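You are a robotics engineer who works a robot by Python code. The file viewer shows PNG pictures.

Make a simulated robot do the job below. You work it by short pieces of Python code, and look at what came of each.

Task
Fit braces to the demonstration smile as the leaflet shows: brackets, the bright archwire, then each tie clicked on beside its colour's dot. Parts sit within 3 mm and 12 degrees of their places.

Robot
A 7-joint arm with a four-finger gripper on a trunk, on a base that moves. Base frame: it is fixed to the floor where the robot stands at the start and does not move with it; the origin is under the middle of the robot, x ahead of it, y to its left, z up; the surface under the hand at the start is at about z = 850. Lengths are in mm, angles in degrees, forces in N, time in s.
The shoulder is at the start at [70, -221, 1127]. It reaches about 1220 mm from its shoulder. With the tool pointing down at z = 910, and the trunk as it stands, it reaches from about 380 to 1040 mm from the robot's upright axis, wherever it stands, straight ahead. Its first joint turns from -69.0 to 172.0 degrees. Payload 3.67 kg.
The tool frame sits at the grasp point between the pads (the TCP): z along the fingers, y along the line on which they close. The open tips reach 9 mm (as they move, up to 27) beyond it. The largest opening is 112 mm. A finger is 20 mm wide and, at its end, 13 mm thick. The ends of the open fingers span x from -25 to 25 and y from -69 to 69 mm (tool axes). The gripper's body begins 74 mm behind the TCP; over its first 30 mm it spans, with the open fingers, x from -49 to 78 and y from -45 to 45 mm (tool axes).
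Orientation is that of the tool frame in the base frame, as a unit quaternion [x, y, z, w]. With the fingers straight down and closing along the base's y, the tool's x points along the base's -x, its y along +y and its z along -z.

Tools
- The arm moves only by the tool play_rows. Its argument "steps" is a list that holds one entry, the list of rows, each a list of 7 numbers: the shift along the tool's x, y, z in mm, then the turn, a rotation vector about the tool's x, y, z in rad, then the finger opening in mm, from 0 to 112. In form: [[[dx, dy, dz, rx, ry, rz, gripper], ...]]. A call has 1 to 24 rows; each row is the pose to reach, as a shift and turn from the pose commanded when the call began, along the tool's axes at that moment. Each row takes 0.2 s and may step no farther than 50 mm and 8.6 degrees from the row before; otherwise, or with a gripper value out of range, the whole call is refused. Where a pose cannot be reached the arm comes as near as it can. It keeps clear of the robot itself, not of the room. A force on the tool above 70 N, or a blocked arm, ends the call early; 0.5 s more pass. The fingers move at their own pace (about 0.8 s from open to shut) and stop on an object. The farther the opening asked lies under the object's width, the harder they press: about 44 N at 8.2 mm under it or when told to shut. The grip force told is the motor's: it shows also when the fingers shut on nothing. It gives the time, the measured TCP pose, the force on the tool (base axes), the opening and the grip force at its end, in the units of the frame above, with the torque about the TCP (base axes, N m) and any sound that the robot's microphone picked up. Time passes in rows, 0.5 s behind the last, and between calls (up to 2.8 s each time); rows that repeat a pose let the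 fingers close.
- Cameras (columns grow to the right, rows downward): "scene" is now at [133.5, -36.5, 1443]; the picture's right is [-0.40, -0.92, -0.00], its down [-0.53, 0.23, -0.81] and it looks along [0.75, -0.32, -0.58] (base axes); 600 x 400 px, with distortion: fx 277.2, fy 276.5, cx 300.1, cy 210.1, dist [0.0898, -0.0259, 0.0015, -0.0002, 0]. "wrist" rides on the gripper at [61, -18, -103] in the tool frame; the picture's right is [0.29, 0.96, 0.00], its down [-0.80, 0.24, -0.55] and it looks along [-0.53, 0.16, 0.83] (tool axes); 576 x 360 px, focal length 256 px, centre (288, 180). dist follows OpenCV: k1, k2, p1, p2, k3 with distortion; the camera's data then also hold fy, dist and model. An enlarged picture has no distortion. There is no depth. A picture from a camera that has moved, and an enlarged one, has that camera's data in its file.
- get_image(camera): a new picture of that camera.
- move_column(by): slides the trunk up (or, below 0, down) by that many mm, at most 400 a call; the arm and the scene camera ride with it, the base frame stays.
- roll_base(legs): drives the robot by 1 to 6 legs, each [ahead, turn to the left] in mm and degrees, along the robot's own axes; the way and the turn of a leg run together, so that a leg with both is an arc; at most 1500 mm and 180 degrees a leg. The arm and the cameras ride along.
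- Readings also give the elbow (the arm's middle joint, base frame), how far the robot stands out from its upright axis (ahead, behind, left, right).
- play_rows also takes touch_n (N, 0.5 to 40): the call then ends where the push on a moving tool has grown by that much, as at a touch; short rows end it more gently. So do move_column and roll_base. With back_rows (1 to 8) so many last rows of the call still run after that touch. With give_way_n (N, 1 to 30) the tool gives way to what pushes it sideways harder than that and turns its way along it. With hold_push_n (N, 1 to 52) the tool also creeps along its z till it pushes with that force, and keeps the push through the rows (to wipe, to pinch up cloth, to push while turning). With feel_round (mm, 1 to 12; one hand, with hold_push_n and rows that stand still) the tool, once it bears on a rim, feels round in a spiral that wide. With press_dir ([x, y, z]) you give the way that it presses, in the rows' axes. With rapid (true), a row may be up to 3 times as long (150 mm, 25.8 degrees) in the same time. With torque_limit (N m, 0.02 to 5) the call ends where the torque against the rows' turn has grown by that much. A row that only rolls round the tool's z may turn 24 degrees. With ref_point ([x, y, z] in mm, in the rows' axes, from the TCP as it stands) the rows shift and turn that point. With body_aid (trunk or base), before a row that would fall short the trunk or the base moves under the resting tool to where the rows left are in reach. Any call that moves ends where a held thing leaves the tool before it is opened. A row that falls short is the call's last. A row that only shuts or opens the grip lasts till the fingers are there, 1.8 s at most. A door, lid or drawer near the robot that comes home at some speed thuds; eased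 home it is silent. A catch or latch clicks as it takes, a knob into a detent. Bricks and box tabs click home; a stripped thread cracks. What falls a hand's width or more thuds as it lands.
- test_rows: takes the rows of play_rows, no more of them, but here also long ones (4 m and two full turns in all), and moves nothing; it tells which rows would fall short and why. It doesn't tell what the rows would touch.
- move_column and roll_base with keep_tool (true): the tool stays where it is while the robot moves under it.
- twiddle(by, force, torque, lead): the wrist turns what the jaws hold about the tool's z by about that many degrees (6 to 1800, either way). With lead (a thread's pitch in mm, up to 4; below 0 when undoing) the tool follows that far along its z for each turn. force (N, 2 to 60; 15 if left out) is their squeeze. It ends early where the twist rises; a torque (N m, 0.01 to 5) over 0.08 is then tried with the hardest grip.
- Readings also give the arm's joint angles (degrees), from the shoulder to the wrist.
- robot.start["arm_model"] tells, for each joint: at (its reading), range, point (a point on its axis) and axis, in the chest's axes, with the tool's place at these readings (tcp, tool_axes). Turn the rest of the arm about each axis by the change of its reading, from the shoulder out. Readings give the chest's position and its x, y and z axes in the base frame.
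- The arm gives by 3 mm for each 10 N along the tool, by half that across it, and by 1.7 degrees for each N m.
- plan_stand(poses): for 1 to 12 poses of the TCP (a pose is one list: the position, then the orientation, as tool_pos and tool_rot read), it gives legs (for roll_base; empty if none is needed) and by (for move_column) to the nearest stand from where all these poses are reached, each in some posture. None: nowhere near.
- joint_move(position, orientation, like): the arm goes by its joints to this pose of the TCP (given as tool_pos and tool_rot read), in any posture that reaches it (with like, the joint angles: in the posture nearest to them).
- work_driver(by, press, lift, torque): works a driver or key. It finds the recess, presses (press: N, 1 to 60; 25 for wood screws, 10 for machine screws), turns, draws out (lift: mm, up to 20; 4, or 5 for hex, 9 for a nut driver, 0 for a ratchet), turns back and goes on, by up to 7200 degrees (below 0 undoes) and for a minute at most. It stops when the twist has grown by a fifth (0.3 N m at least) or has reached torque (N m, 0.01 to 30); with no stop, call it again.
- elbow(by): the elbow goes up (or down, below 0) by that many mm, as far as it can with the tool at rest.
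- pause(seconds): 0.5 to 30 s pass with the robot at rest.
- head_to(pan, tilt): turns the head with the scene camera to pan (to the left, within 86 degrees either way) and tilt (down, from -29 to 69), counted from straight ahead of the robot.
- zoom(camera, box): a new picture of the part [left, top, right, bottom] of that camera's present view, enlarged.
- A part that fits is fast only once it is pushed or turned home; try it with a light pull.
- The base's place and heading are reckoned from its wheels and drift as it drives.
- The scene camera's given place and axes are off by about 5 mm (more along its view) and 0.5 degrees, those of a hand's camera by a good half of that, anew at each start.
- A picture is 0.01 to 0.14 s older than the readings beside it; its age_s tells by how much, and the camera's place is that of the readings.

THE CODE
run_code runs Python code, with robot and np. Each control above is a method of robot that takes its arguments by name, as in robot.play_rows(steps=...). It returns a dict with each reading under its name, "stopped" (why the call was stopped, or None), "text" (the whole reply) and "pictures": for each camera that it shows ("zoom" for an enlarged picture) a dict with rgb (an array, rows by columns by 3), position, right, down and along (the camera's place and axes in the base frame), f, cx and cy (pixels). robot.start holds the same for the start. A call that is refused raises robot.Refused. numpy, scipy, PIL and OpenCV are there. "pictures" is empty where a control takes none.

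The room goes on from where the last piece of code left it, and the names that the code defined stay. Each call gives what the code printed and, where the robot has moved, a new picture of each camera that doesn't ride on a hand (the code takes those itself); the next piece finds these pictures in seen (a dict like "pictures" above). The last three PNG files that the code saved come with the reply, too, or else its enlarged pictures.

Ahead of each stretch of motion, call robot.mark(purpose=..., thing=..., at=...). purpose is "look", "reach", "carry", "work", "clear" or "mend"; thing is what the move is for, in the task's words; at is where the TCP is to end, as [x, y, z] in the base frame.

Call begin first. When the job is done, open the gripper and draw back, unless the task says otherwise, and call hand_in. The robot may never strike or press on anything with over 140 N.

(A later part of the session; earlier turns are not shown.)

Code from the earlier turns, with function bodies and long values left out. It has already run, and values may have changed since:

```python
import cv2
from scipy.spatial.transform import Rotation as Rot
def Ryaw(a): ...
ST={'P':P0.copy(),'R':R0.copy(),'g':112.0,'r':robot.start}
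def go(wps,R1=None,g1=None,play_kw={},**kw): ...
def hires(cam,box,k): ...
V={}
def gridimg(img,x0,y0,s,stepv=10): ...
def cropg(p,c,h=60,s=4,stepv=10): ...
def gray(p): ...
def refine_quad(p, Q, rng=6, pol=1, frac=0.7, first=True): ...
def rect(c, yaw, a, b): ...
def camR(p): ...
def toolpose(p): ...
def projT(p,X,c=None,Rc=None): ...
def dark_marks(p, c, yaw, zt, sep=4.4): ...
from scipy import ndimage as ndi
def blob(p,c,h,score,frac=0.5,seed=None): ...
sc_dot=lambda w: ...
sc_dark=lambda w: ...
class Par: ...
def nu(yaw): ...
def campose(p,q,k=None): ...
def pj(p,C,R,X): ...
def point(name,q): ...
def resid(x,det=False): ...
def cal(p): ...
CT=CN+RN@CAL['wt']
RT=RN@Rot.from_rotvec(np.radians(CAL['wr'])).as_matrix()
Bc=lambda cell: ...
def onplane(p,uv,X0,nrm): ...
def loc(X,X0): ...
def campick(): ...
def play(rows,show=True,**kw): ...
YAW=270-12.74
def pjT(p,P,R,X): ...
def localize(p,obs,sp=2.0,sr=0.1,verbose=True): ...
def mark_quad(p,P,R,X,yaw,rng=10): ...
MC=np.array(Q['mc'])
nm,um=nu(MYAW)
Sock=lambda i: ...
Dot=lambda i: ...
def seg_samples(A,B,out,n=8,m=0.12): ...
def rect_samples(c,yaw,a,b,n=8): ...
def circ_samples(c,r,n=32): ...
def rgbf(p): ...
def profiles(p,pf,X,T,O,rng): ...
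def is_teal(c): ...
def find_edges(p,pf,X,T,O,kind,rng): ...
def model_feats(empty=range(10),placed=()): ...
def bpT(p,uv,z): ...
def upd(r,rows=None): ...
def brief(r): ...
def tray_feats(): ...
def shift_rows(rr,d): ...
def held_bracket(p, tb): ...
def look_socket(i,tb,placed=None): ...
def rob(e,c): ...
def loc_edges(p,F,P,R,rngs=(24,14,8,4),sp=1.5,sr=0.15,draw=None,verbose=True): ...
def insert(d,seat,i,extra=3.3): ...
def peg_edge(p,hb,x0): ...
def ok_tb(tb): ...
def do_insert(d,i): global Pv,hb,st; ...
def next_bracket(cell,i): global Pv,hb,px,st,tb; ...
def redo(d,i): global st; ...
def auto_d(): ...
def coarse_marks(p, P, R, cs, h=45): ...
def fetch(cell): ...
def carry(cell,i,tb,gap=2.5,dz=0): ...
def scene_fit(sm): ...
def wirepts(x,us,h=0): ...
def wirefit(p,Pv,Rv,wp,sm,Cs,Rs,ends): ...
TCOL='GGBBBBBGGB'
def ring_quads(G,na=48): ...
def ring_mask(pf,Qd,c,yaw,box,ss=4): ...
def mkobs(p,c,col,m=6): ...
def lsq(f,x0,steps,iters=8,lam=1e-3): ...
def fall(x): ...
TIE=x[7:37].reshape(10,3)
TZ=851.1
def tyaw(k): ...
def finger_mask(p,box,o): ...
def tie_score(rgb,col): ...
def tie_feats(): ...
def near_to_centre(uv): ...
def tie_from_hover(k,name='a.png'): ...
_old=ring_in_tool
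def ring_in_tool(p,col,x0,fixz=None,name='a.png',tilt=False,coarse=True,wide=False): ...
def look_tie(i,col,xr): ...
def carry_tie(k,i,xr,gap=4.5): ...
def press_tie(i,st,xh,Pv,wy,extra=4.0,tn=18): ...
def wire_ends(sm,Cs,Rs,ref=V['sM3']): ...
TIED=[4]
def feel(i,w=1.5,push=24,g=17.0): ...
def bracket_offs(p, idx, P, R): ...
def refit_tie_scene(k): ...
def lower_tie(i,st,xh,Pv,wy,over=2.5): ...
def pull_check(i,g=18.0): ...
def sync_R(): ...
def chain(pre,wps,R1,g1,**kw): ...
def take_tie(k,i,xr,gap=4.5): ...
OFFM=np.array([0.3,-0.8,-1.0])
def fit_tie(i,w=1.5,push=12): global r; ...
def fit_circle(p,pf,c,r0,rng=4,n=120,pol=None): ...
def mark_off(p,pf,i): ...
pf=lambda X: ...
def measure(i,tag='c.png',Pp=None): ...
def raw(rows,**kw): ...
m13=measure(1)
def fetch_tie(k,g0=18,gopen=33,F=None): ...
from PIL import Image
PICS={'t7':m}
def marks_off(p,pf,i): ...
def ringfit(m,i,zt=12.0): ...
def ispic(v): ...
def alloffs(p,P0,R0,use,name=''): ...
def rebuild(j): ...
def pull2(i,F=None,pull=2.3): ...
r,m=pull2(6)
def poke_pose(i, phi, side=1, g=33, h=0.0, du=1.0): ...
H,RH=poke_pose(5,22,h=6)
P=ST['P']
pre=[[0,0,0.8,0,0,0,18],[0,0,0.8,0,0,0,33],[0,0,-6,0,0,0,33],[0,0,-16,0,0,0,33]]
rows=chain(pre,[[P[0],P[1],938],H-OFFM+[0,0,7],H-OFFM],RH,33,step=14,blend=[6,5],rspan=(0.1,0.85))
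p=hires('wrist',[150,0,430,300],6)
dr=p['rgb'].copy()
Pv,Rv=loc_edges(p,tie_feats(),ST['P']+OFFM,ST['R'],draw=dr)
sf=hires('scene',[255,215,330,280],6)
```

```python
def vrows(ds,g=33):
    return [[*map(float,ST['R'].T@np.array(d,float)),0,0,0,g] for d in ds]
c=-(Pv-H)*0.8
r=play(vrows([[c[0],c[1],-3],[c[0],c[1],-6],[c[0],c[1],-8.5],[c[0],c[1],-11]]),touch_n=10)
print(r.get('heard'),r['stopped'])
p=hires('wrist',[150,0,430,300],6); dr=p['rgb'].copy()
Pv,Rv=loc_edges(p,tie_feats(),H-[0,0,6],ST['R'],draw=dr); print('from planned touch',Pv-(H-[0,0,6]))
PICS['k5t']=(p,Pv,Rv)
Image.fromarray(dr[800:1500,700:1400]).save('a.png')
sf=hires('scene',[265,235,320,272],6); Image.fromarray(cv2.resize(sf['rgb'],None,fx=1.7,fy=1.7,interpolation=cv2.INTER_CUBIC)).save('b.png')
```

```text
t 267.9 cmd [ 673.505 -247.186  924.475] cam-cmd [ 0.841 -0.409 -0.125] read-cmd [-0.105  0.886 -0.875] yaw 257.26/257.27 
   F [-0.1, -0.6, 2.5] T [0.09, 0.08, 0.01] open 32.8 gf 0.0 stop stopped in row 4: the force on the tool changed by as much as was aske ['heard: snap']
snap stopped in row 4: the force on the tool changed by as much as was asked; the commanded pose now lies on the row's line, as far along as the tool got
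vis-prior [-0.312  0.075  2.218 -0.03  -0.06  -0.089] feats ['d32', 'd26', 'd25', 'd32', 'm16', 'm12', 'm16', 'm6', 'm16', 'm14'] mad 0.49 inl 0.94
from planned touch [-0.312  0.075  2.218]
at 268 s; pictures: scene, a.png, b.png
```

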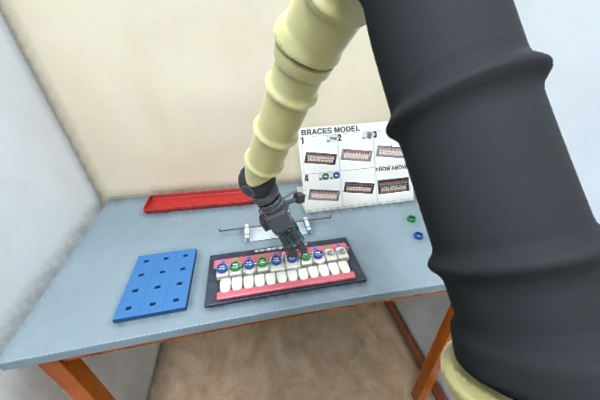

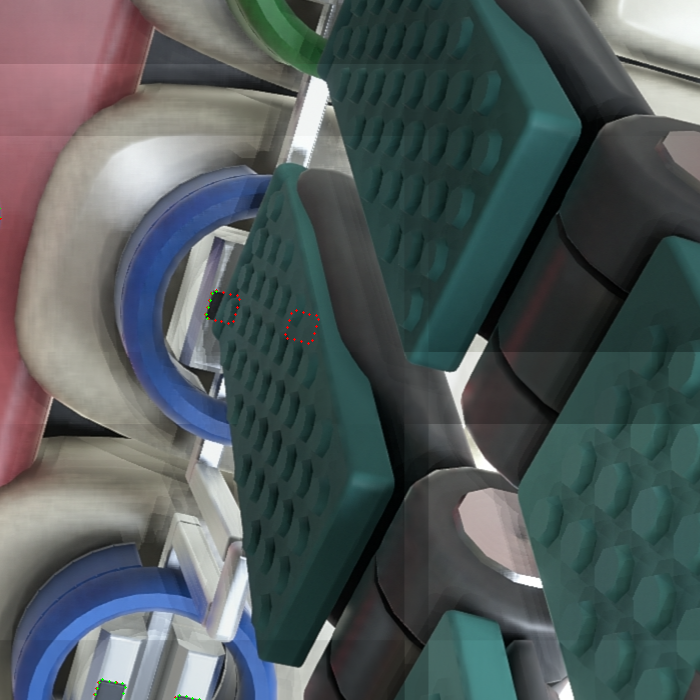

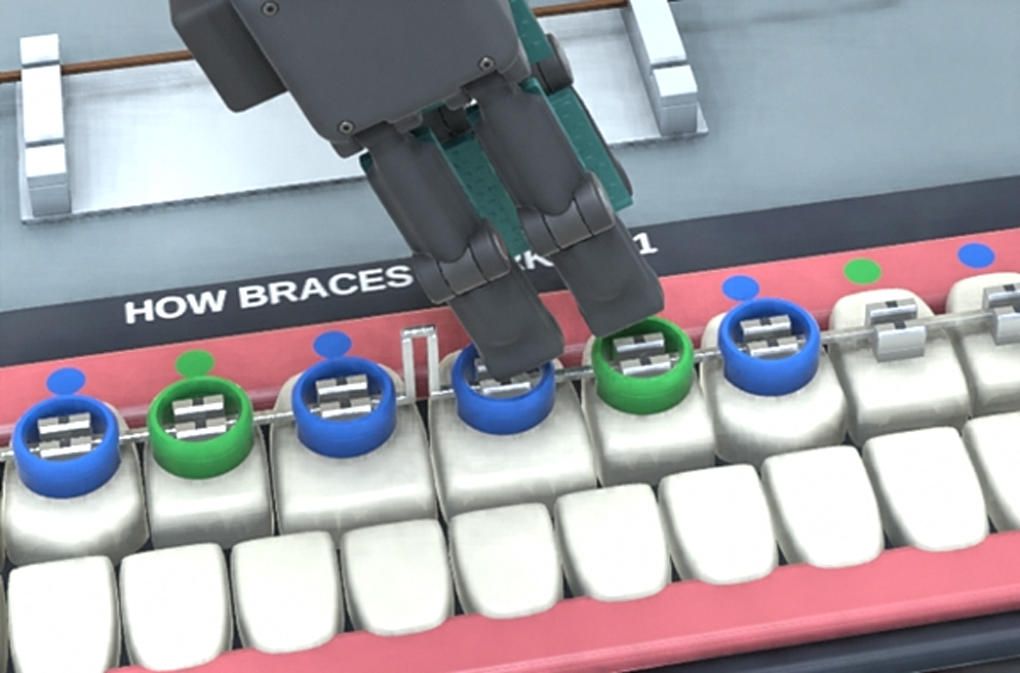

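```python
ZT=2.2; OFFK=Pv-ST['P']; print('vis-cmd',OFFK)
OFFK=np.array([1.5,0.4,-0.5])
H,RH=poke_pose(3,22,h=ZT+5); P=ST['P']
robot.mark(purpose='mend',thing='bracket on the fourth tooth that popped: press it home with a fingertip',at=(H-[0,0,5]).tolist())
Hc=H-OFFK
r=go([[P[0],P[1],952],[Hc[0],Hc[1],952],Hc],RH,33,step=30,blend=[6,6])
p=hires('wrist',[150,0,430,300],6); dr=p['rgb'].copy()
Pv,Rv=loc_edges(p,tie_feats(),H,ST['R'],draw=dr); print(Pv-H)
PICS['k3h']=(p,Pv,Rv); alloffs(p,Pv,Rv,[6,7],'dots')
Image.fromarray(cv2.resize(dr[0:1500,300:1500],None,fx=0.6,fy=0.6,interpolation=cv2.INTER_AREA)).save('a.png')
```

```text
vis-cmd [1.217 0.269 0.254]
t 269.7 cmd [ 691.823 -166.432  930.211] cam-cmd [1.784 0.537 0.896] read-cmd [1.477 0.532 0.989] yaw 257.26/257.23 
   F [-0.6, -0.3, 0.8] T [0.01, 0.0, 0.02] open 32.8 gf 0.0 stop None []
vis-prior [-0.338  0.165  1.516 -0.024 -0.234 -0.082] feats ['d20', 'd32', 'd27', 'd26', 'd32', 'm16', 'm12', 'm16', 'm10', 'm15', 'm12'] mad 0.51 inl 0.93
[-0.338  0.165  1.516]
dots [ 693.  -165.8  931.5] 2:(-0.08,0.24|56) 5:(-0.16,-0.16|56)
at 270 s; pictures: scene, a.png
```

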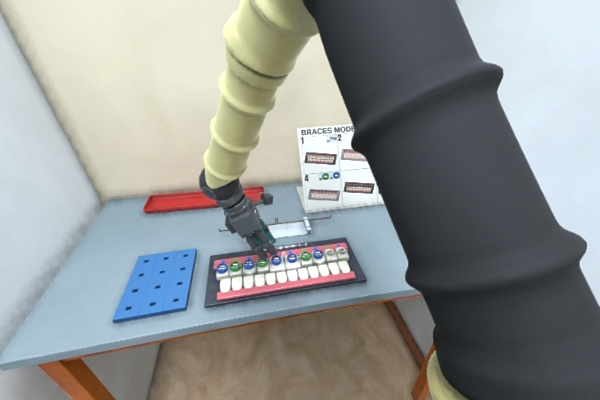

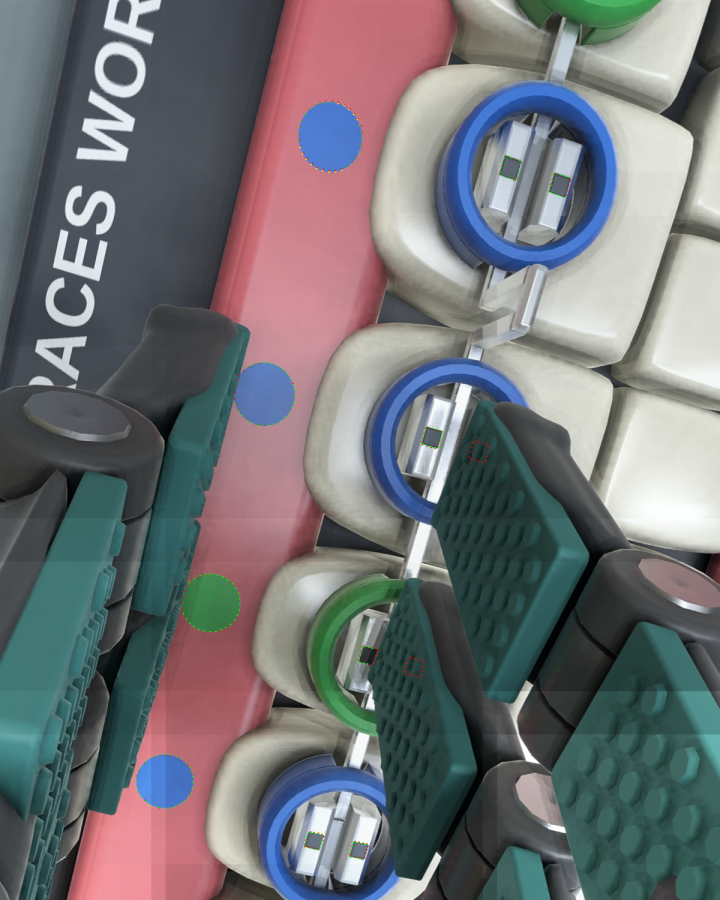

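```python
def rb(m,i,zt=11.05):
    p,Pv_,Rv_=m[:3]; pf=lambda X:pjT(p,Pv_,Rv_,X)
    b,nb=marks_off(p,pf,i); o=[]
    for r0 in (11.45,12.95):
        x,n,md,U=fit_circle(p,pf,Sock(i)+[0,0,zt],r0,rng=5); o.append(x[:2])
    print('tooth',i,'bracket - ring (n,u)',np.round(b-np.mean(o,0),3),'spread',np.round(o[0]-o[1],3),nb)
print('reference 7'); rb(PICS['t6a'],7); rb(PICS['k5h'],7)
print('5 before'); rb(PICS['t6a'],5); rb(PICS['t7'],5)
print('5 after'); rb(PICS['k3h'],5)
print('2'); rb(m13,2); rb(PICS['k3h'],2)
print('0'); rb(m13,0)
```

```text
reference 7
tooth 7 bracket - ring (n,u) [-0.002  0.013] spread [ 0.004 -0.007] 64
tooth 7 bracket - ring (n,u) [-0.003 -0.004] spread [0.019 0.007] 57
5 before
tooth 5 bracket - ring (n,u) [ 0.107 -0.038] spread [0.042 0.101] 64
tooth 5 bracket - ring (n,u) [ 0.103 -0.107] spread [0.058 0.014] 64
5 after
tooth 5 bracket - ring (n,u) [-0.002 -0.013] spread [0.021 0.011] 56
2
tooth 2 bracket - ring (n,u) [0.095 0.092] spread [-0.001  0.005] 64
tooth 2 bracket - ring (n,u) [0.129 0.068] spread [ 0.053 -0.026] 56
0
tooth 0 bracket - ring (n,u) [0.138 0.089] spread [ 0.061 -0.029] 64
at 270 s; pictures: none, as the robot has not moved
```

```python
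FIXED=[5]
def poke(i,phi,Pv,nxt):
    T,RH=poke_pose(i,phi,h=ZT); d=T-Pv; c=d[:2]*0.8
    robot.mark(purpose='mend',thing='bracket on tooth %d that popped: press it home with a fingertip'%(i+1),at=T.tolist())
    H,_=poke_pose(nxt,phi,h=ZT+5.5); e=H-Pv
    ds=[[*c,d[2]*0.55],[*c,d[2]-0.5],[*c,d[2]-3.6],[*c,d[2]-3.6],[*c,d[2]+1],[*(c+0.12*(e[:2]-c)),d[2]+7],[*(c+0.6*(e[:2]-c)),d[2]+8],[*e]]
    r=play(vrows(ds))
    p=hires('wrist',[150,0,430,300],6); dr=p['rgb'].copy()
    Pv2,Rv2=loc_edges(p,tie_feats(),H,ST['R'],draw=dr); print('from hover',Pv2-H)
    PICS['k%dh'%nxt]=(p,Pv2,Rv2)
    Image.fromarray(cv2.resize(dr[0:1500,300:1500],None,fx=0.6,fy=0.6,interpolation=cv2.INTER_AREA)).save('a.png')
    ok=r.get('heard')=='snap' and not r['stopped']
    if ok: FIXED.append(i)
    return ok,Pv2
for i in (3,2,1):
    ok,Pv=poke(i,22,Pv,i-1); print(i,ok)
    if not ok: break
print(FIXED)
```

```text
t 271.6 cmd [ 700.095 -131.481  929.195] cam-cmd [ 1.391  1.24  -0.307] read-cmd [ 0.305  0.981 -1.695] yaw 257.26/257.33 
   F [-0.2, -0.7, -0.8] T [0.04, -0.02, 0.01] open 32.8 gf 0.1 stop None ['heard: snap']
vis-prior [-0.556 -0.903 -2.088 -0.047 -0.143 -0.021] feats ['d17', 'd32', 'd27', 'd20', 'd32', 'm15', 'm12', 'm16', 'm8', 'm16', 'm12'] mad 0.48 inl 0.93
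from hover [-0.556 -0.903 -2.088]
3 True
t 273.7 cmd [708.694 -94.975 931.283] cam-cmd [ 0.071 -0.258  0.083] read-cmd [ 0.406  0.875 -0.283] yaw 257.26/257.14 
   F [-0.1, -0.9, -0.2] T [0.01, 0.01, 0.01] open 32.8 gf 0.1 stop None ['heard: snap']
vis-prior [-0.006  0.374  0.995 -0.14  -0.204 -0.052] feats ['d32', 'd28', 'd27', 'd32', 'm13', 'm12', 'm16', 'm10', 'm16', 'm14'] mad 0.48 inl 0.96
from hover [-0.006  0.374  0.995]
2 True
t 275.7 cmd [716.302 -61.698 930.288] cam-cmd [ 1.141 -0.109 -0.958] read-cmd [ 0.098 -0.802 -0.788] yaw 257.26/257.22 
   F [0.0, 0.5, -0.3] T [0.02, -0.02, -0.02] open 32.8 gf 0.0 stop None ['heard: snap']
vis-prior [ 0.835 -0.447 -0.683 -0.19  -0.092 -0.024] feats ['d32', 'd27', 'd32', 'd10', 'm10', 'm12', 'm12', 'm12', 'm16', 'm6'] mad 0.49 inl 0.92
from hover [ 0.835 -0.447 -0.683]
1 True
[5, 3, 2, 1]
at 276 s; pictures: scene, a.png
```

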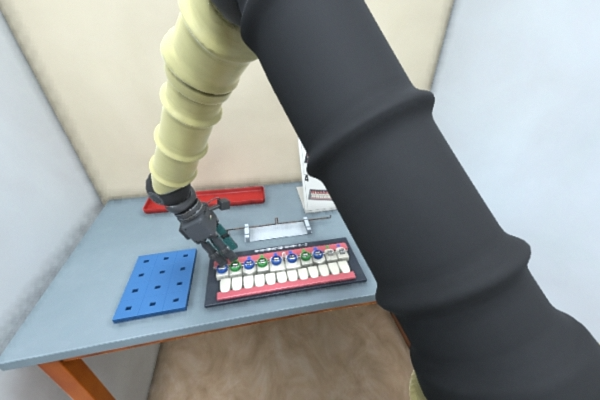

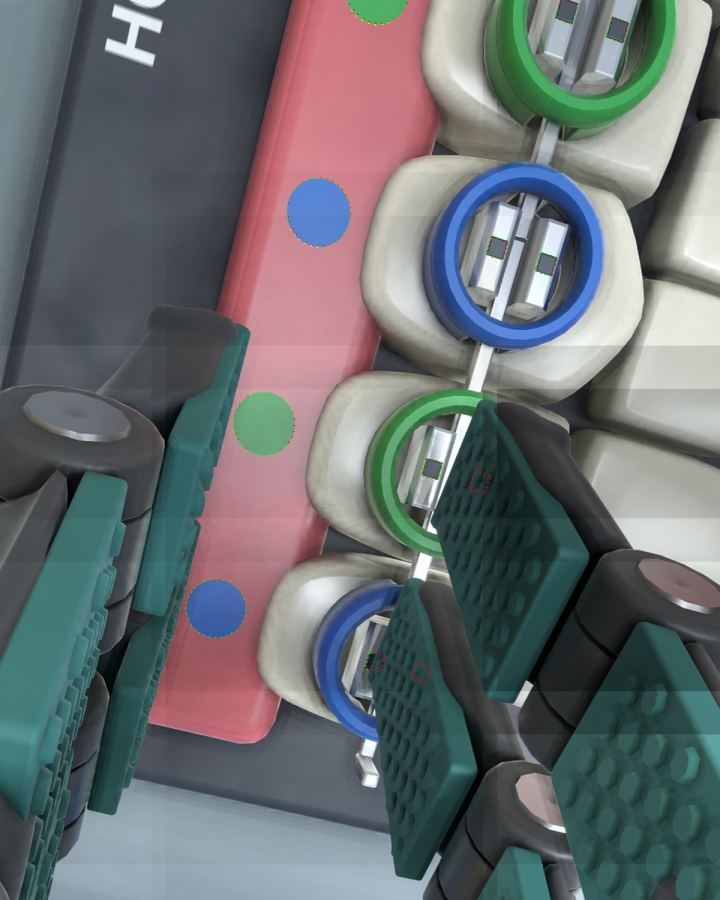

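```python
rb(PICS['k0h'],2); rb(PICS['k1h'],3)
T,RH0=poke_pose(0,22,h=ZT); d=T-Pv; c=d[:2]*0.8; OFFK=0.5*(Pv-ST['P'])+0.5*np.array([0.8,-0.3,-0.8])
robot.mark(purpose='mend',thing='bracket on the first tooth that popped: press it home with a fingertip',at=T.tolist())
pre=vrows([[*c,d[2]*0.55],[*c,d[2]-0.5],[*c,d[2]-3.6],[*c,d[2]-3.6],[*c,d[2]+1],[*c,d[2]+8]])
H,RH=poke_pose(4,-22,h=ZT+6); Hc=H-OFFK; P=ST['P']
rows=chain(pre,[[P[0]-2,P[1]-8,941],[Hc[0]+1,Hc[1]+5,941],Hc],RH,33,step=30,blend=[6,6],rspan=(0.0,0.8))
print(len(rows),H,robot.test_rows(steps=[rows])['text'])
for a in rows:
    Pw=P+ST['R']@np.array(a[:3])+OFFK; Rw=ST['R']@Rot.from_rotvec(a[3:6]).as_matrix()
    e=np.array([Pw+Rw@np.array([x,22,28]) for x in (-25,25)])-MC
    print(np.round(e@um,1),np.round(e[:,2],1))
```

```text
tooth 2 bracket - ring (n,u) [-0.023 -0.005] spread [0.018 0.012] 49
tooth 3 bracket - ring (n,u) [-0.034 -0.008] spread [ 0.003 -0.001] 49
16 [ 689.663 -182.254  930.711] every row is in reach
[169.4 123.1] [12.3 31. ]
[169.4 123.1] [ 9.6 28.3]
[169.4 123.1] [ 6.5 25.2]
[169.4 123.1] [ 6.5 25.2]
[169.4 123.1] [11.1 29.8]
[169.4 123.1] [18.1 36.8]
[168.4 121.4] [20.7 37.6]
[164.3 115.7] [27.3 39.1]
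[152.6 103. ] [30.2 36.1]
[137.5  87.5] [32.9 32.9]
[122.   72.4] [36.1 30.2]
[106.1  57.6] [39.7 27.8]
[89.6 42.5] [43.1 26.1]
[74.7 28.3] [43.9 25.2]
[68.3 22. ] [37.6 18.9]
[66.9 20.5] [34.8 16.1]
at 276 s; pictures: scene
```

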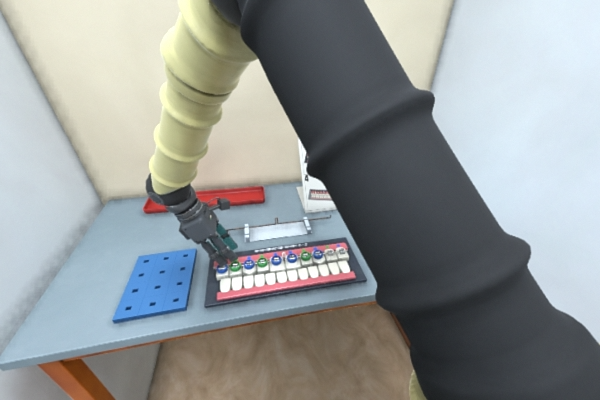

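```python
r=play(rows)
if r.get('heard')=='snap': FIXED.append(0)
p=hires('wrist',[150,40,430,360],6); dr=p['rgb'].copy()
Pv,Rv=loc_edges(p,tie_feats(),H,ST['R'],draw=dr); print('from hover',Pv-H,FIXED)
PICS['k4h']=(p,Pv,Rv)
Image.fromarray(cv2.resize(dr,None,fx=0.5,fy=0.5,interpolation=cv2.INTER_AREA)).save('a.png')
sf=hires('scene',[245,222,320,282],6); Image.fromarray(cv2.resize(sf['rgb'],None,fx=1.6,fy=1.6,interpolation=cv2.INTER_CUBIC)).save('b.png')
```

```text
t 279.2 cmd [ 688.546 -181.899  931.491] cam-cmd [ 1.729  1.143 -3.245] read-cmd [ 1.154  0.399 -2.291] yaw 257.26/257.18 
   F [0.6, 0.5, -0.3] T [0.02, -0.01, 0.01] open 32.8 gf 0.0 stop None ['heard: snap']
vis-prior [-0.307  0.792 -1.999  0.017 -0.313  0.172] feats ['d27', 'd27', 'd26', 'd27', 'd32', 'm16', 'm15', 'm15', 'm13', 'm15', 'm7', 'm11', 'm12', 'm12', 'm12'] mad 0.41 inl 1.00
from hover [-0.307  0.792 -1.999] [5, 3, 2, 1, 0]
at 279 s; pictures: scene, a.png, b.png
```

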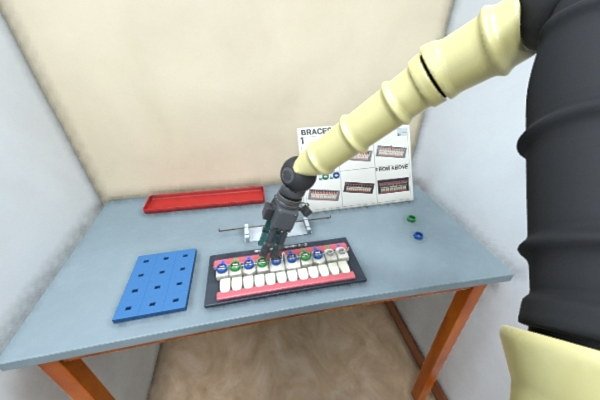

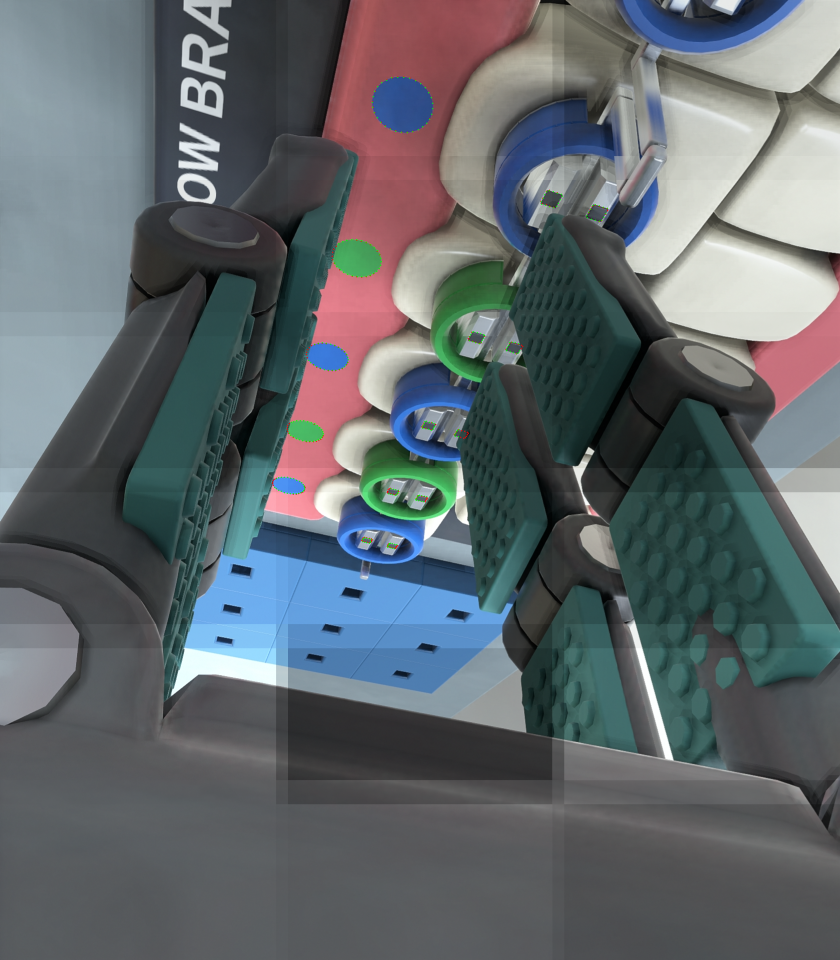

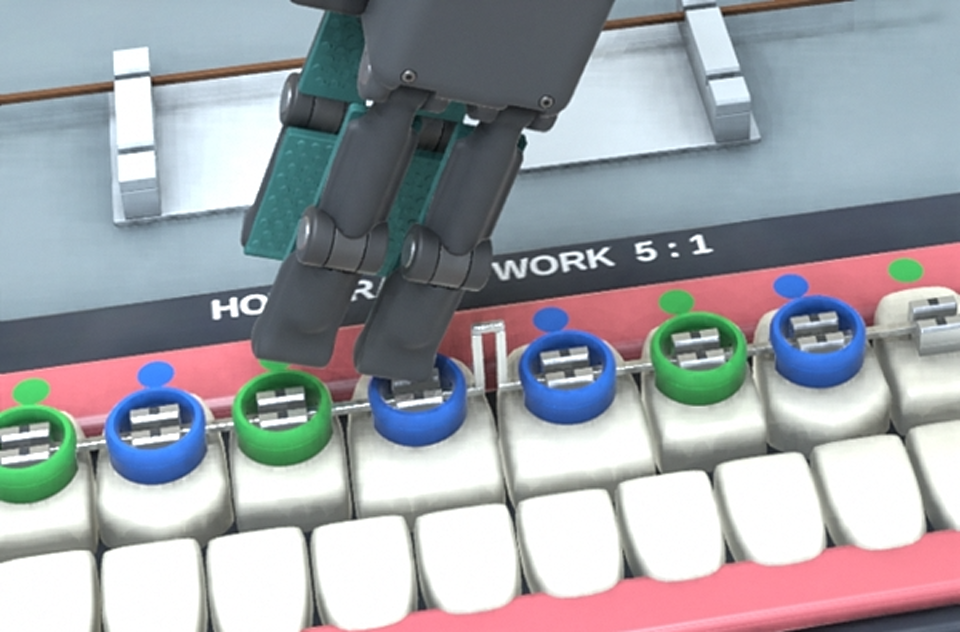

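```python
T,_=poke_pose(4,-22,h=ZT); d=T-Pv; c=d[:2]*0.8
robot.mark(purpose='mend',thing='bracket on the fifth tooth that popped: press it home with a fingertip',at=T.tolist())
r=play(vrows([[*c,d[2]*0.6],[*c,d[2]-1],[*c,d[2]-3.5],[*c,d[2]-6]]),touch_n=10)
if r.get('heard')=='snap': FIXED.append(4)
print(FIXED,r['stopped'])
print(TIE[8],tyaw(8),TIE[9],tyaw(9))
refit_tie_scene(8); refit_tie_scene(9)
```

```text
t 280.2 cmd [ 688.791 -182.532  921.49 ] cam-cmd [1.302 0.071 3.504] read-cmd [0.109 0.632 2.41 ] yaw 257.26/257.28 
   F [-1.0, -0.9, 9.2] T [-0.14, 0.28, 0.03] open 32.8 gf 0.8 stop None ['heard: snap']
[5, 3, 2, 1, 0, 4] None
[ 692.673 -692.557    4.853] 184.85325970851093 [ 613.631 -649.807   64.341] 244.34105915967325
scene check tie 8 [-0.203 -0.1   -1.036] cost 38
scene check tie 9 [-0.42  -0.109 -2.142] cost 60
at 280 s; pictures: scene, 2372_zoom.png, 2373_zoom.png
```

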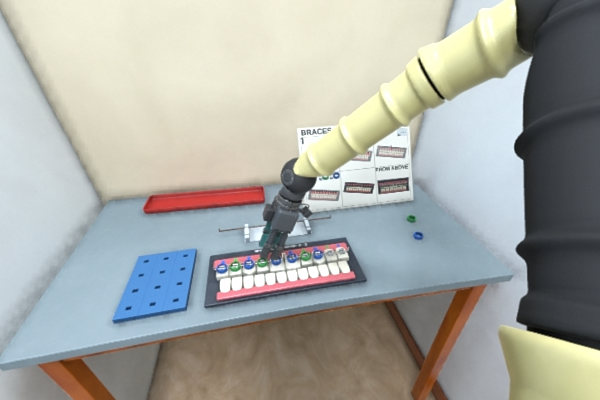

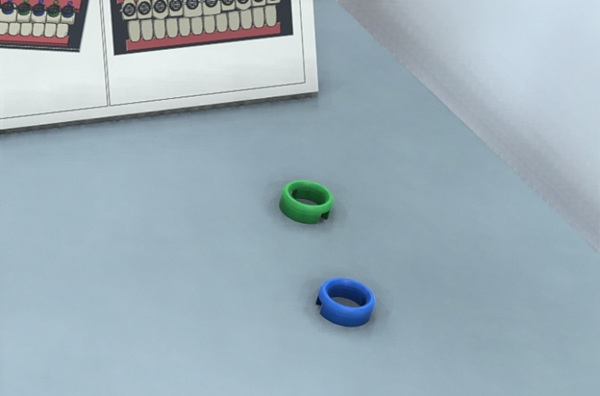

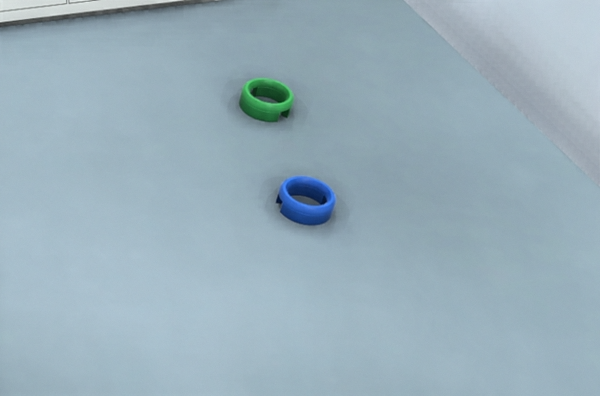

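```python
def ring_hover(k):
    p=hires('wrist',[175,40,405,260],6); V['last']=p
    z0=0.5*(ST['P'][2]+ST['Pm'][2])-0.4-TZ; U=pj(p,CT,RT,[[0,0,z0-6]])[0]
    sc=tie_score(p['rgb'],TCOL[k])>0.5; lab,n=ndi.label(ndi.binary_closing(sc,iterations=3)); best=None
    for j in range(1,n+1):
        M=lab==j
        if M.sum()<8000: continue
        yy,xx=np.nonzero(M); c=np.array([(xx.min()+xx.max())/2,(yy.min()+yy.max())/2]); d=np.linalg.norm(c-U)
        if best is None or d<best[0]: best=(d,c)
    t=bpT(p,best[1],z0-5.5)
    x,e,im=_old(p,TCOL[k],[t[0],t[1],z0,0],3.0,'a.png',False,True)
    return x,e
k=8; T=np.array([*TIE[k,:2],903.0]); P=ST['P']
robot.mark(purpose='reach',thing='green tie',at=[T[0],T[1],881.5])
pre=vrows([[0,0,5],[0,0,20]])
rows=chain(pre,[[P[0],P[1],975],[T[0],T[1],945],T],Ryaw(tyaw(k)),40,step=44,blend=[16,18],rspan=(0.12,0.9),gspan=(0.1,0.6))
t=robot.test_rows(steps=[rows])['text']; print(len(rows),t)
lo=[]
for a in rows:
    Pw=P+ST['R']@np.array(a[:3]); Rw=ST['R']@Rot.from_rotvec(a[3:6]).as_matrix()
    e=np.array([Pw+Rw@np.array([x,y,28]) for x in (-25,25) for y in (-30,30)])-MC; lo.append((round(float((e@um).min())),round(float(e[:,2].min()))))
print(lo)
if 'every row' in t and all(z>38 for u,z in lo if -60<u<10):
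    r=play(rows); xr,e=ring_hover(k); print(xr,e,r.get('heard'))
    sm=hires('scene',[200,225,370,290],6); Image.fromarray(sm['rgb']).save('b.png')
```

```text
21 every row is in reach
[(20, 12), (20, 27), (20, 31), (20, 42), (13, 58), (-15, 58), (-51, 56), (-94, 54), (-140, 51), (-185, 49), (-229, 47), (-273, 45), (-317, 44), (-360, 42), (-403, 40), (-443, 39), (-476, 38), (-498, 29), (-500, 11), (-500, 0), (-500, -4)]
t 284.9 cmd [ 692.673 -692.557  903.   ] cam-cmd [ 0.093  0.206 -1.886] read-cmd [-0.173  1.257 -2.5  ] yaw 184.85/185.23 
   F [0.2, 0.7, 0.0] T [0.01, -0.01, -0.01] open 39.4 gf 0.0 stop None []
ring in tool [-0.48  -0.564 51.353  1.488] cost 336
[-0.48  -0.564 51.353  1.488] 335.69701897363706 None
at 285 s; pictures: scene, a.png, b.png
```

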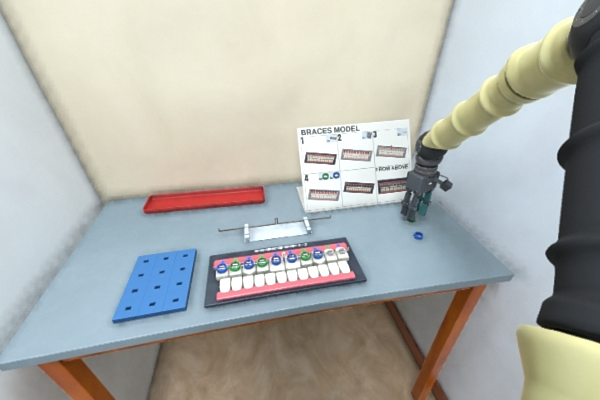

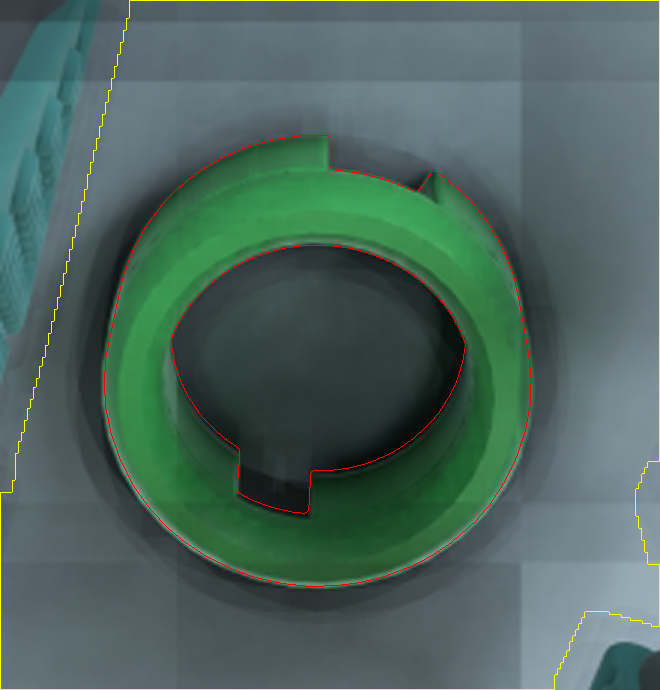

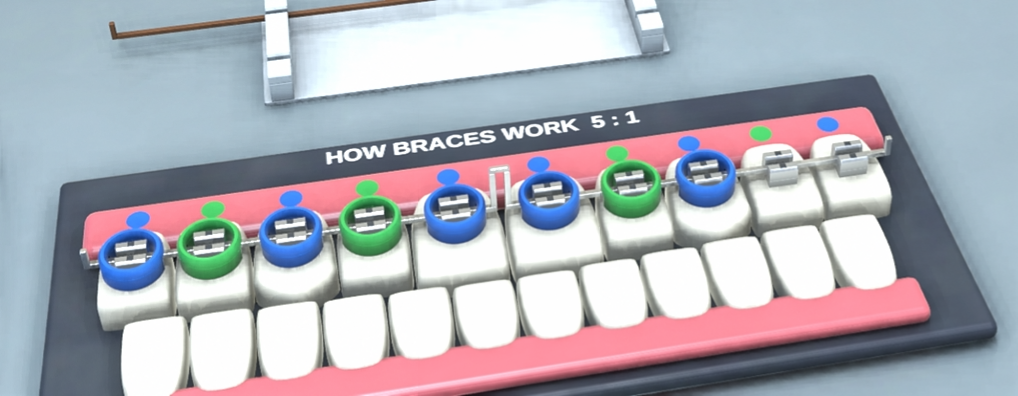

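```python
OFFM=np.array([0.4,-0.2,-1.0])
st,xh,Pv,wy=take_tie(8,8,xr)
print(st,xh,Pv,wy,ST['r'].get('heard'))
PICS['h8']=(V['last'],Pv.copy(),ST['R'].copy())
```

```text
t 290.5 cmd [ 631.072 -339.79   924.972] cam-cmd [ 1.246  0.568 -0.599] read-cmd [-0.272  1.19  -1.072] yaw 257.26/257.35 
   F [0.5, -0.7, -0.7] T [0.0, 0.02, 0.01] open 26.1 gf 34.3 stop None []
ring in tool [-0.264  0.019 31.024  0.926] cost 1037
vis-prior [ 0.27   0.059 -0.381 -0.057  0.024  0.125] feats ['d8', 'd32', 'm16', 'm16', 'm16', 'm16', 'm16', 'm16', 'm12', 'm12', 'm16', 'm16'] mad 0.46 inl 0.97
socket [ 0.244  0.637 44.32 ] diff [0.509 0.617] to seat 13.30 wire dir in tool 0.13 notch 0.93 vis-cmd [ 1.093 -0.057 -1.38 ]
[ 0.244  0.637 44.32 ] [-0.264  0.019 31.024  0.926] [ 632.165 -339.846  923.592] 0.1254056720243284 None
at 290 s; pictures: scene, b.png
```

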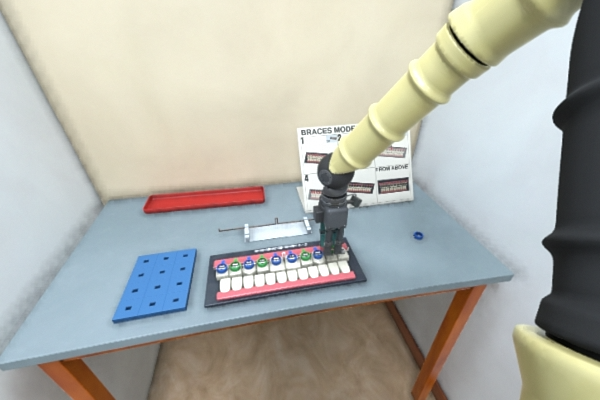

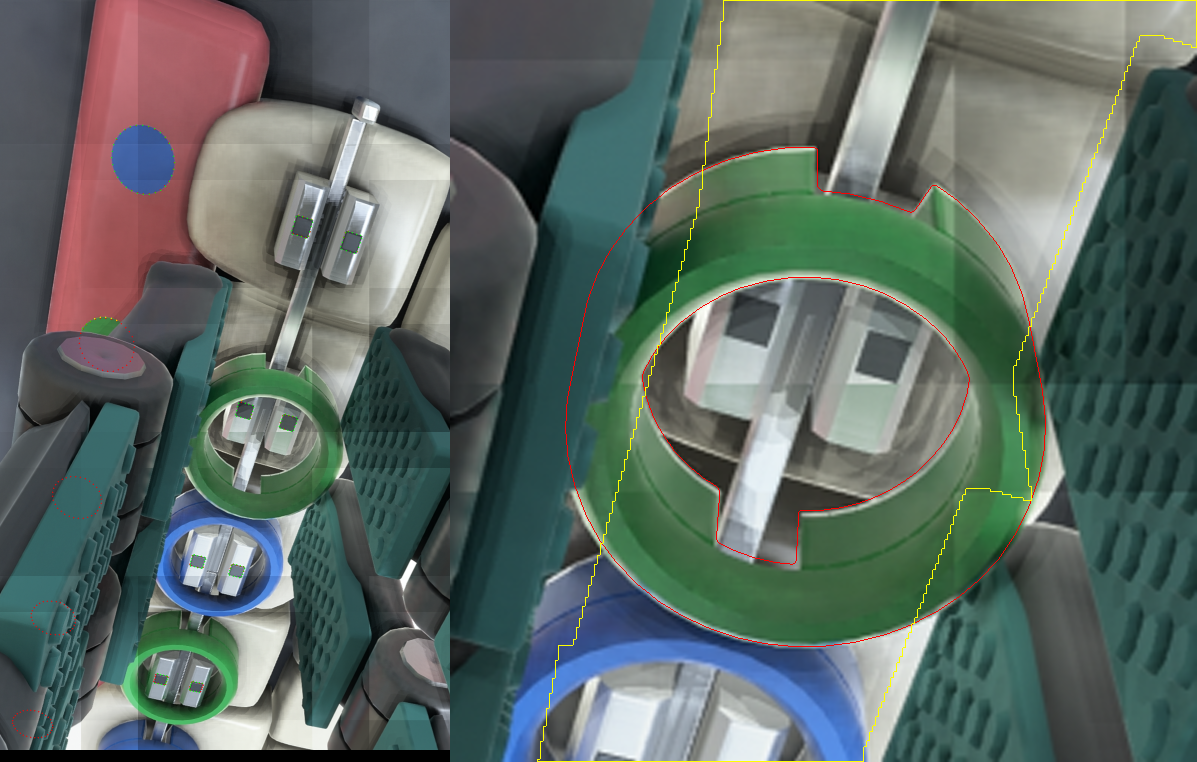

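```python
def lower_tie2(i,st,xh,Pv,wy,over=3.3,bias=(-0.55,-0.55)):
    err=Pv-ST['P']; ch=ST['R'].T@(0.2*(OFFM-err))
    d=st[:2]-(xh[:2]+[-0.05,0.03])-ch[:2]; seat=st[2]-xh[2]+0.3
    dy=wy-xh[3]; rz=float(np.radians(dy)) if abs(dy)>2 else 0.0
    print('d',d,'turn %.1f'%np.degrees(rz))
    robot.mark(purpose='work',thing='click the tie onto its bracket',at=(ST['P']-[0,0,seat]).tolist())
    z0=max(0,seat-12.5); zs=[z0]+list(np.linspace(z0,seat,4)[1:])+[seat+over]; fb=[0,0,0.5,1,1]
    return play([[float(d[0]+f*bias[0]),float(d[1]+f*bias[1]),float(z),0,0,rz,18] for z,f in zip(zs,fb)],touch_n=14)
r=lower_tie2(8,st,xh,Pv,wy)
m=measure(8,'d.png'); PICS['t8a']=m
alloffs(m[0],m[1],m[2],[6,7,9],'after press'); rb(m,7)
```

```text
d [0.5   0.459] turn 0.0
t 291.8 cmd [ 631.172 -339.761  908.075] cam-cmd [0.698 1.048 2.205] read-cmd [0.128 0.561 0.425] yaw 257.26/257.34 
   F [-1.9, 0.5, 4.7] T [0.08, 0.0, 0.02] open 26.1 gf 34.2 stop None ['heard: snap']
vis-prior [ 0.066 -0.118 -0.566  0.001  0.016  0.098] feats ['d32', 'm16', 'm16', 'm16', 'm15', 'm16', 'm16', 'm12', 'm12'] mad 0.43 inl 1.00
ring in tool [ 0.231 -0.058 30.226  0.387] cost 2318
socket in tool [-0.102  0.082 29.963] ring [ 0.231 -0.058 30.226  0.387] ring-socket [ 0.333 -0.14   0.263] TCP [ 631.538 -340.108  909.234] tilt [-0.016  0.001]
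after press [ 631.5 -340.1  909.2] 6:(-0.01,0.01|48) 7:(-0.00,-0.02|64) 8:(-0.00,-0.03|63) 9:(0.01,0.01|64)
tooth 7 bracket - ring (n,u) [0.011 0.03 ] spread [0.042 0.023] 64
at 292 s; pictures: scene, d.png
```

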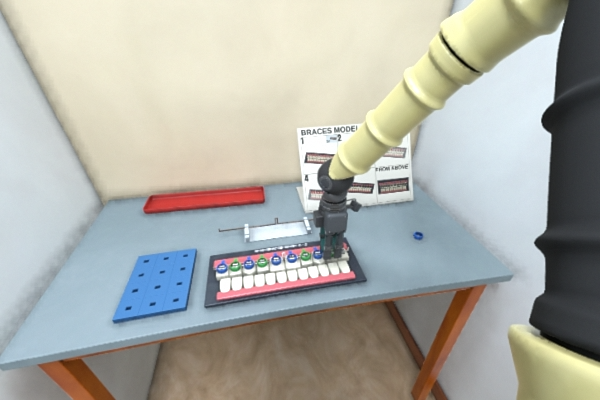

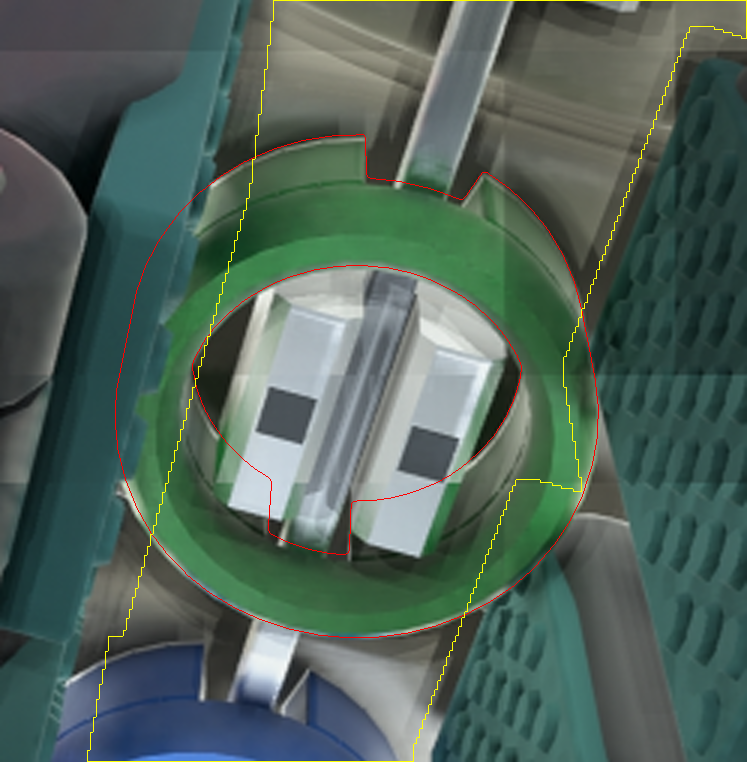

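```python
r,m=pull2(8,pull=2.5); PICS['t8b']=m
```

```text
t 292.6 cmd [ 630.792 -339.661  910.742] cam-cmd [ 1.048  0.962 -0.413] read-cmd [ 0.608  0.561 -2.242] yaw 257.26/257.34 
   F [-2.0, -1.5, -2.1] T [-0.02, -0.03, -0.04] open 26.1 gf 34.6 stop None []
vis-prior [ 0.067 -0.071 -0.549 -0.011  0.004  0.095] feats ['d32', 'm16', 'm16', 'm16', 'm15', 'm16', 'm16', 'm12', 'm12'] mad 0.43 inl 1.00
ring in tool [ 0.285 -0.025 30.169  0.365] cost 2352
socket in tool [-0.06   0.081 29.979] ring [ 0.285 -0.025 30.169  0.365] ring-socket [ 0.346 -0.106  0.19 ] TCP [ 631.54  -340.06   909.251] tilt [-0.004 -0.011]
mean None heard None
at 293 s; pictures: scene, d.png
```

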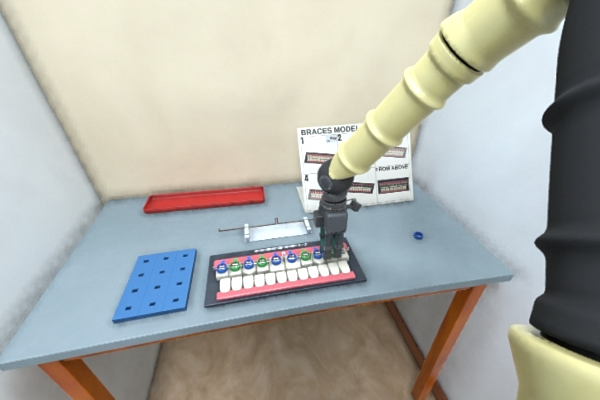

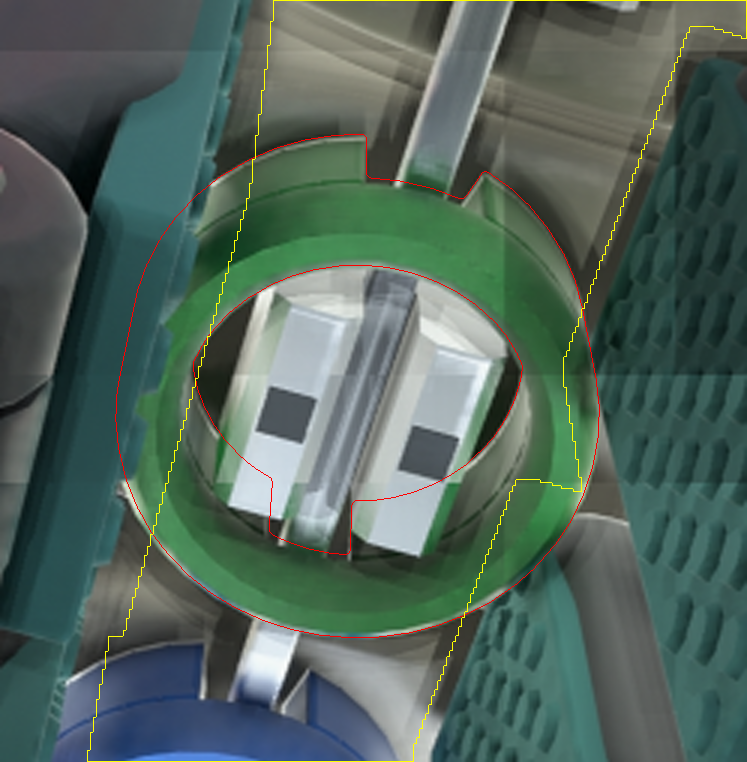

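```python
TIED.append(8)
xr,e,r=fetch_tie(9,18)
print(xr,e,r.get('heard'))
sm=hires('scene',[200,225,370,290],6); Image.fromarray(sm['rgb']).save('b.png')
```

```text
rows 18
t 297.5 cmd [ 613.631 -649.807  903.   ] cam-cmd [-0.782 -0.626  0.055] read-cmd [-0.631  0.607 -0.2  ] yaw 244.34/244.47 
   F [0.2, 0.8, 0.7] T [-0.01, 0.01, -0.04] open 40.1 gf 0.0 stop None []
ring in tool [ 0.238 -0.837 52.25   0.35 ] cost 1110
[ 0.238 -0.837 52.25   0.35 ] 1110.3439985755808 None
at 298 s; pictures: scene, a.png, b.png
```

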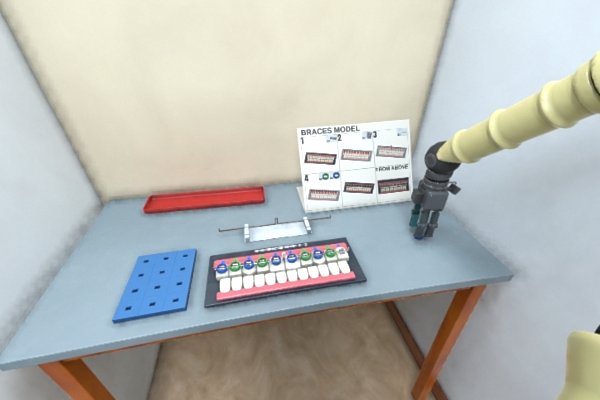

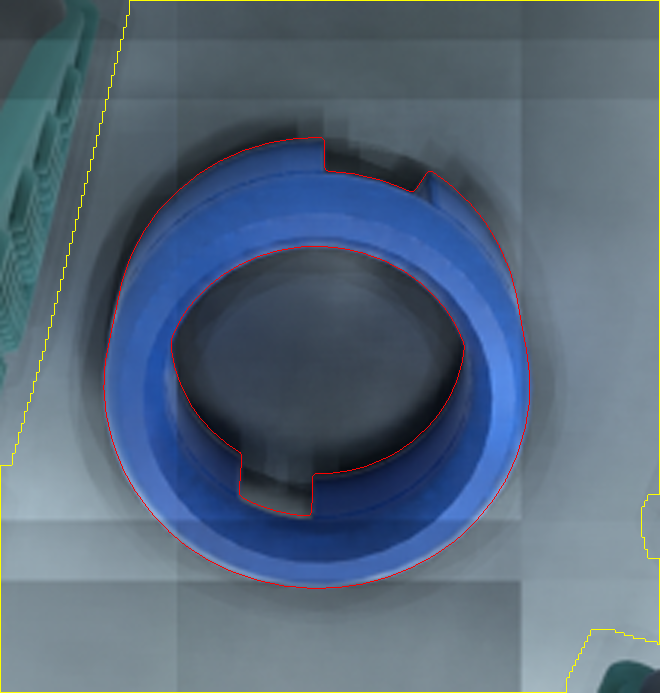

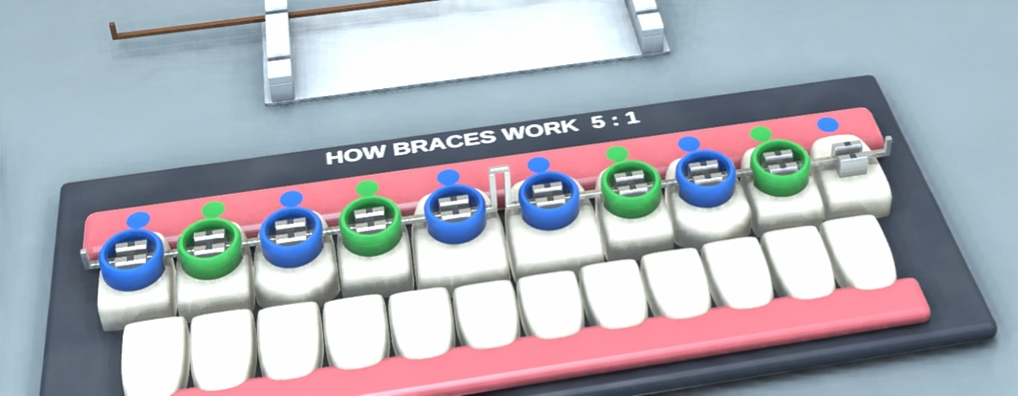

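```python
OFFM=np.array([0.6,-0.1,-1.1])
st,xh,Pv,wy=take_tie(9,9,xr)
print(st,xh,Pv,wy,ST['r'].get('heard'))
PICS['h9']=(V['last'],Pv.copy(),ST['R'].copy())
```

```text
t 301.8 cmd [ 623.27  -373.542  925.072] cam-cmd [ 0.198 -0.014  0.241] read-cmd [ 0.53   0.342 -1.172] yaw 257.26/257.09 
   F [0.6, -0.2, 0.4] T [0.02, 0.01, 0.05] open 25.8 gf 34.3 stop None []
ring in tool [ 0.328 -0.109 30.997  1.484] cost 1126
vis-prior [ 0.063  0.118 -0.797  0.172 -0.062 -0.201] feats ['d9', 'm16', 'm16', 'm14', 'm12', 'm16', 'm16', 'm12', 'm12'] mad 0.41 inl 0.99
socket [-0.027 -0.086 44.374] diff [-0.355  0.023] to seat 13.38 wire dir in tool -0.20 notch 1.48 vis-cmd [ 0.462 -0.239 -1.426]
[-0.027 -0.086 44.374] [ 0.328 -0.109 30.997  1.484] [ 623.732 -373.781  923.646] -0.20109068064419944 None
at 302 s; pictures: scene, b.png
```

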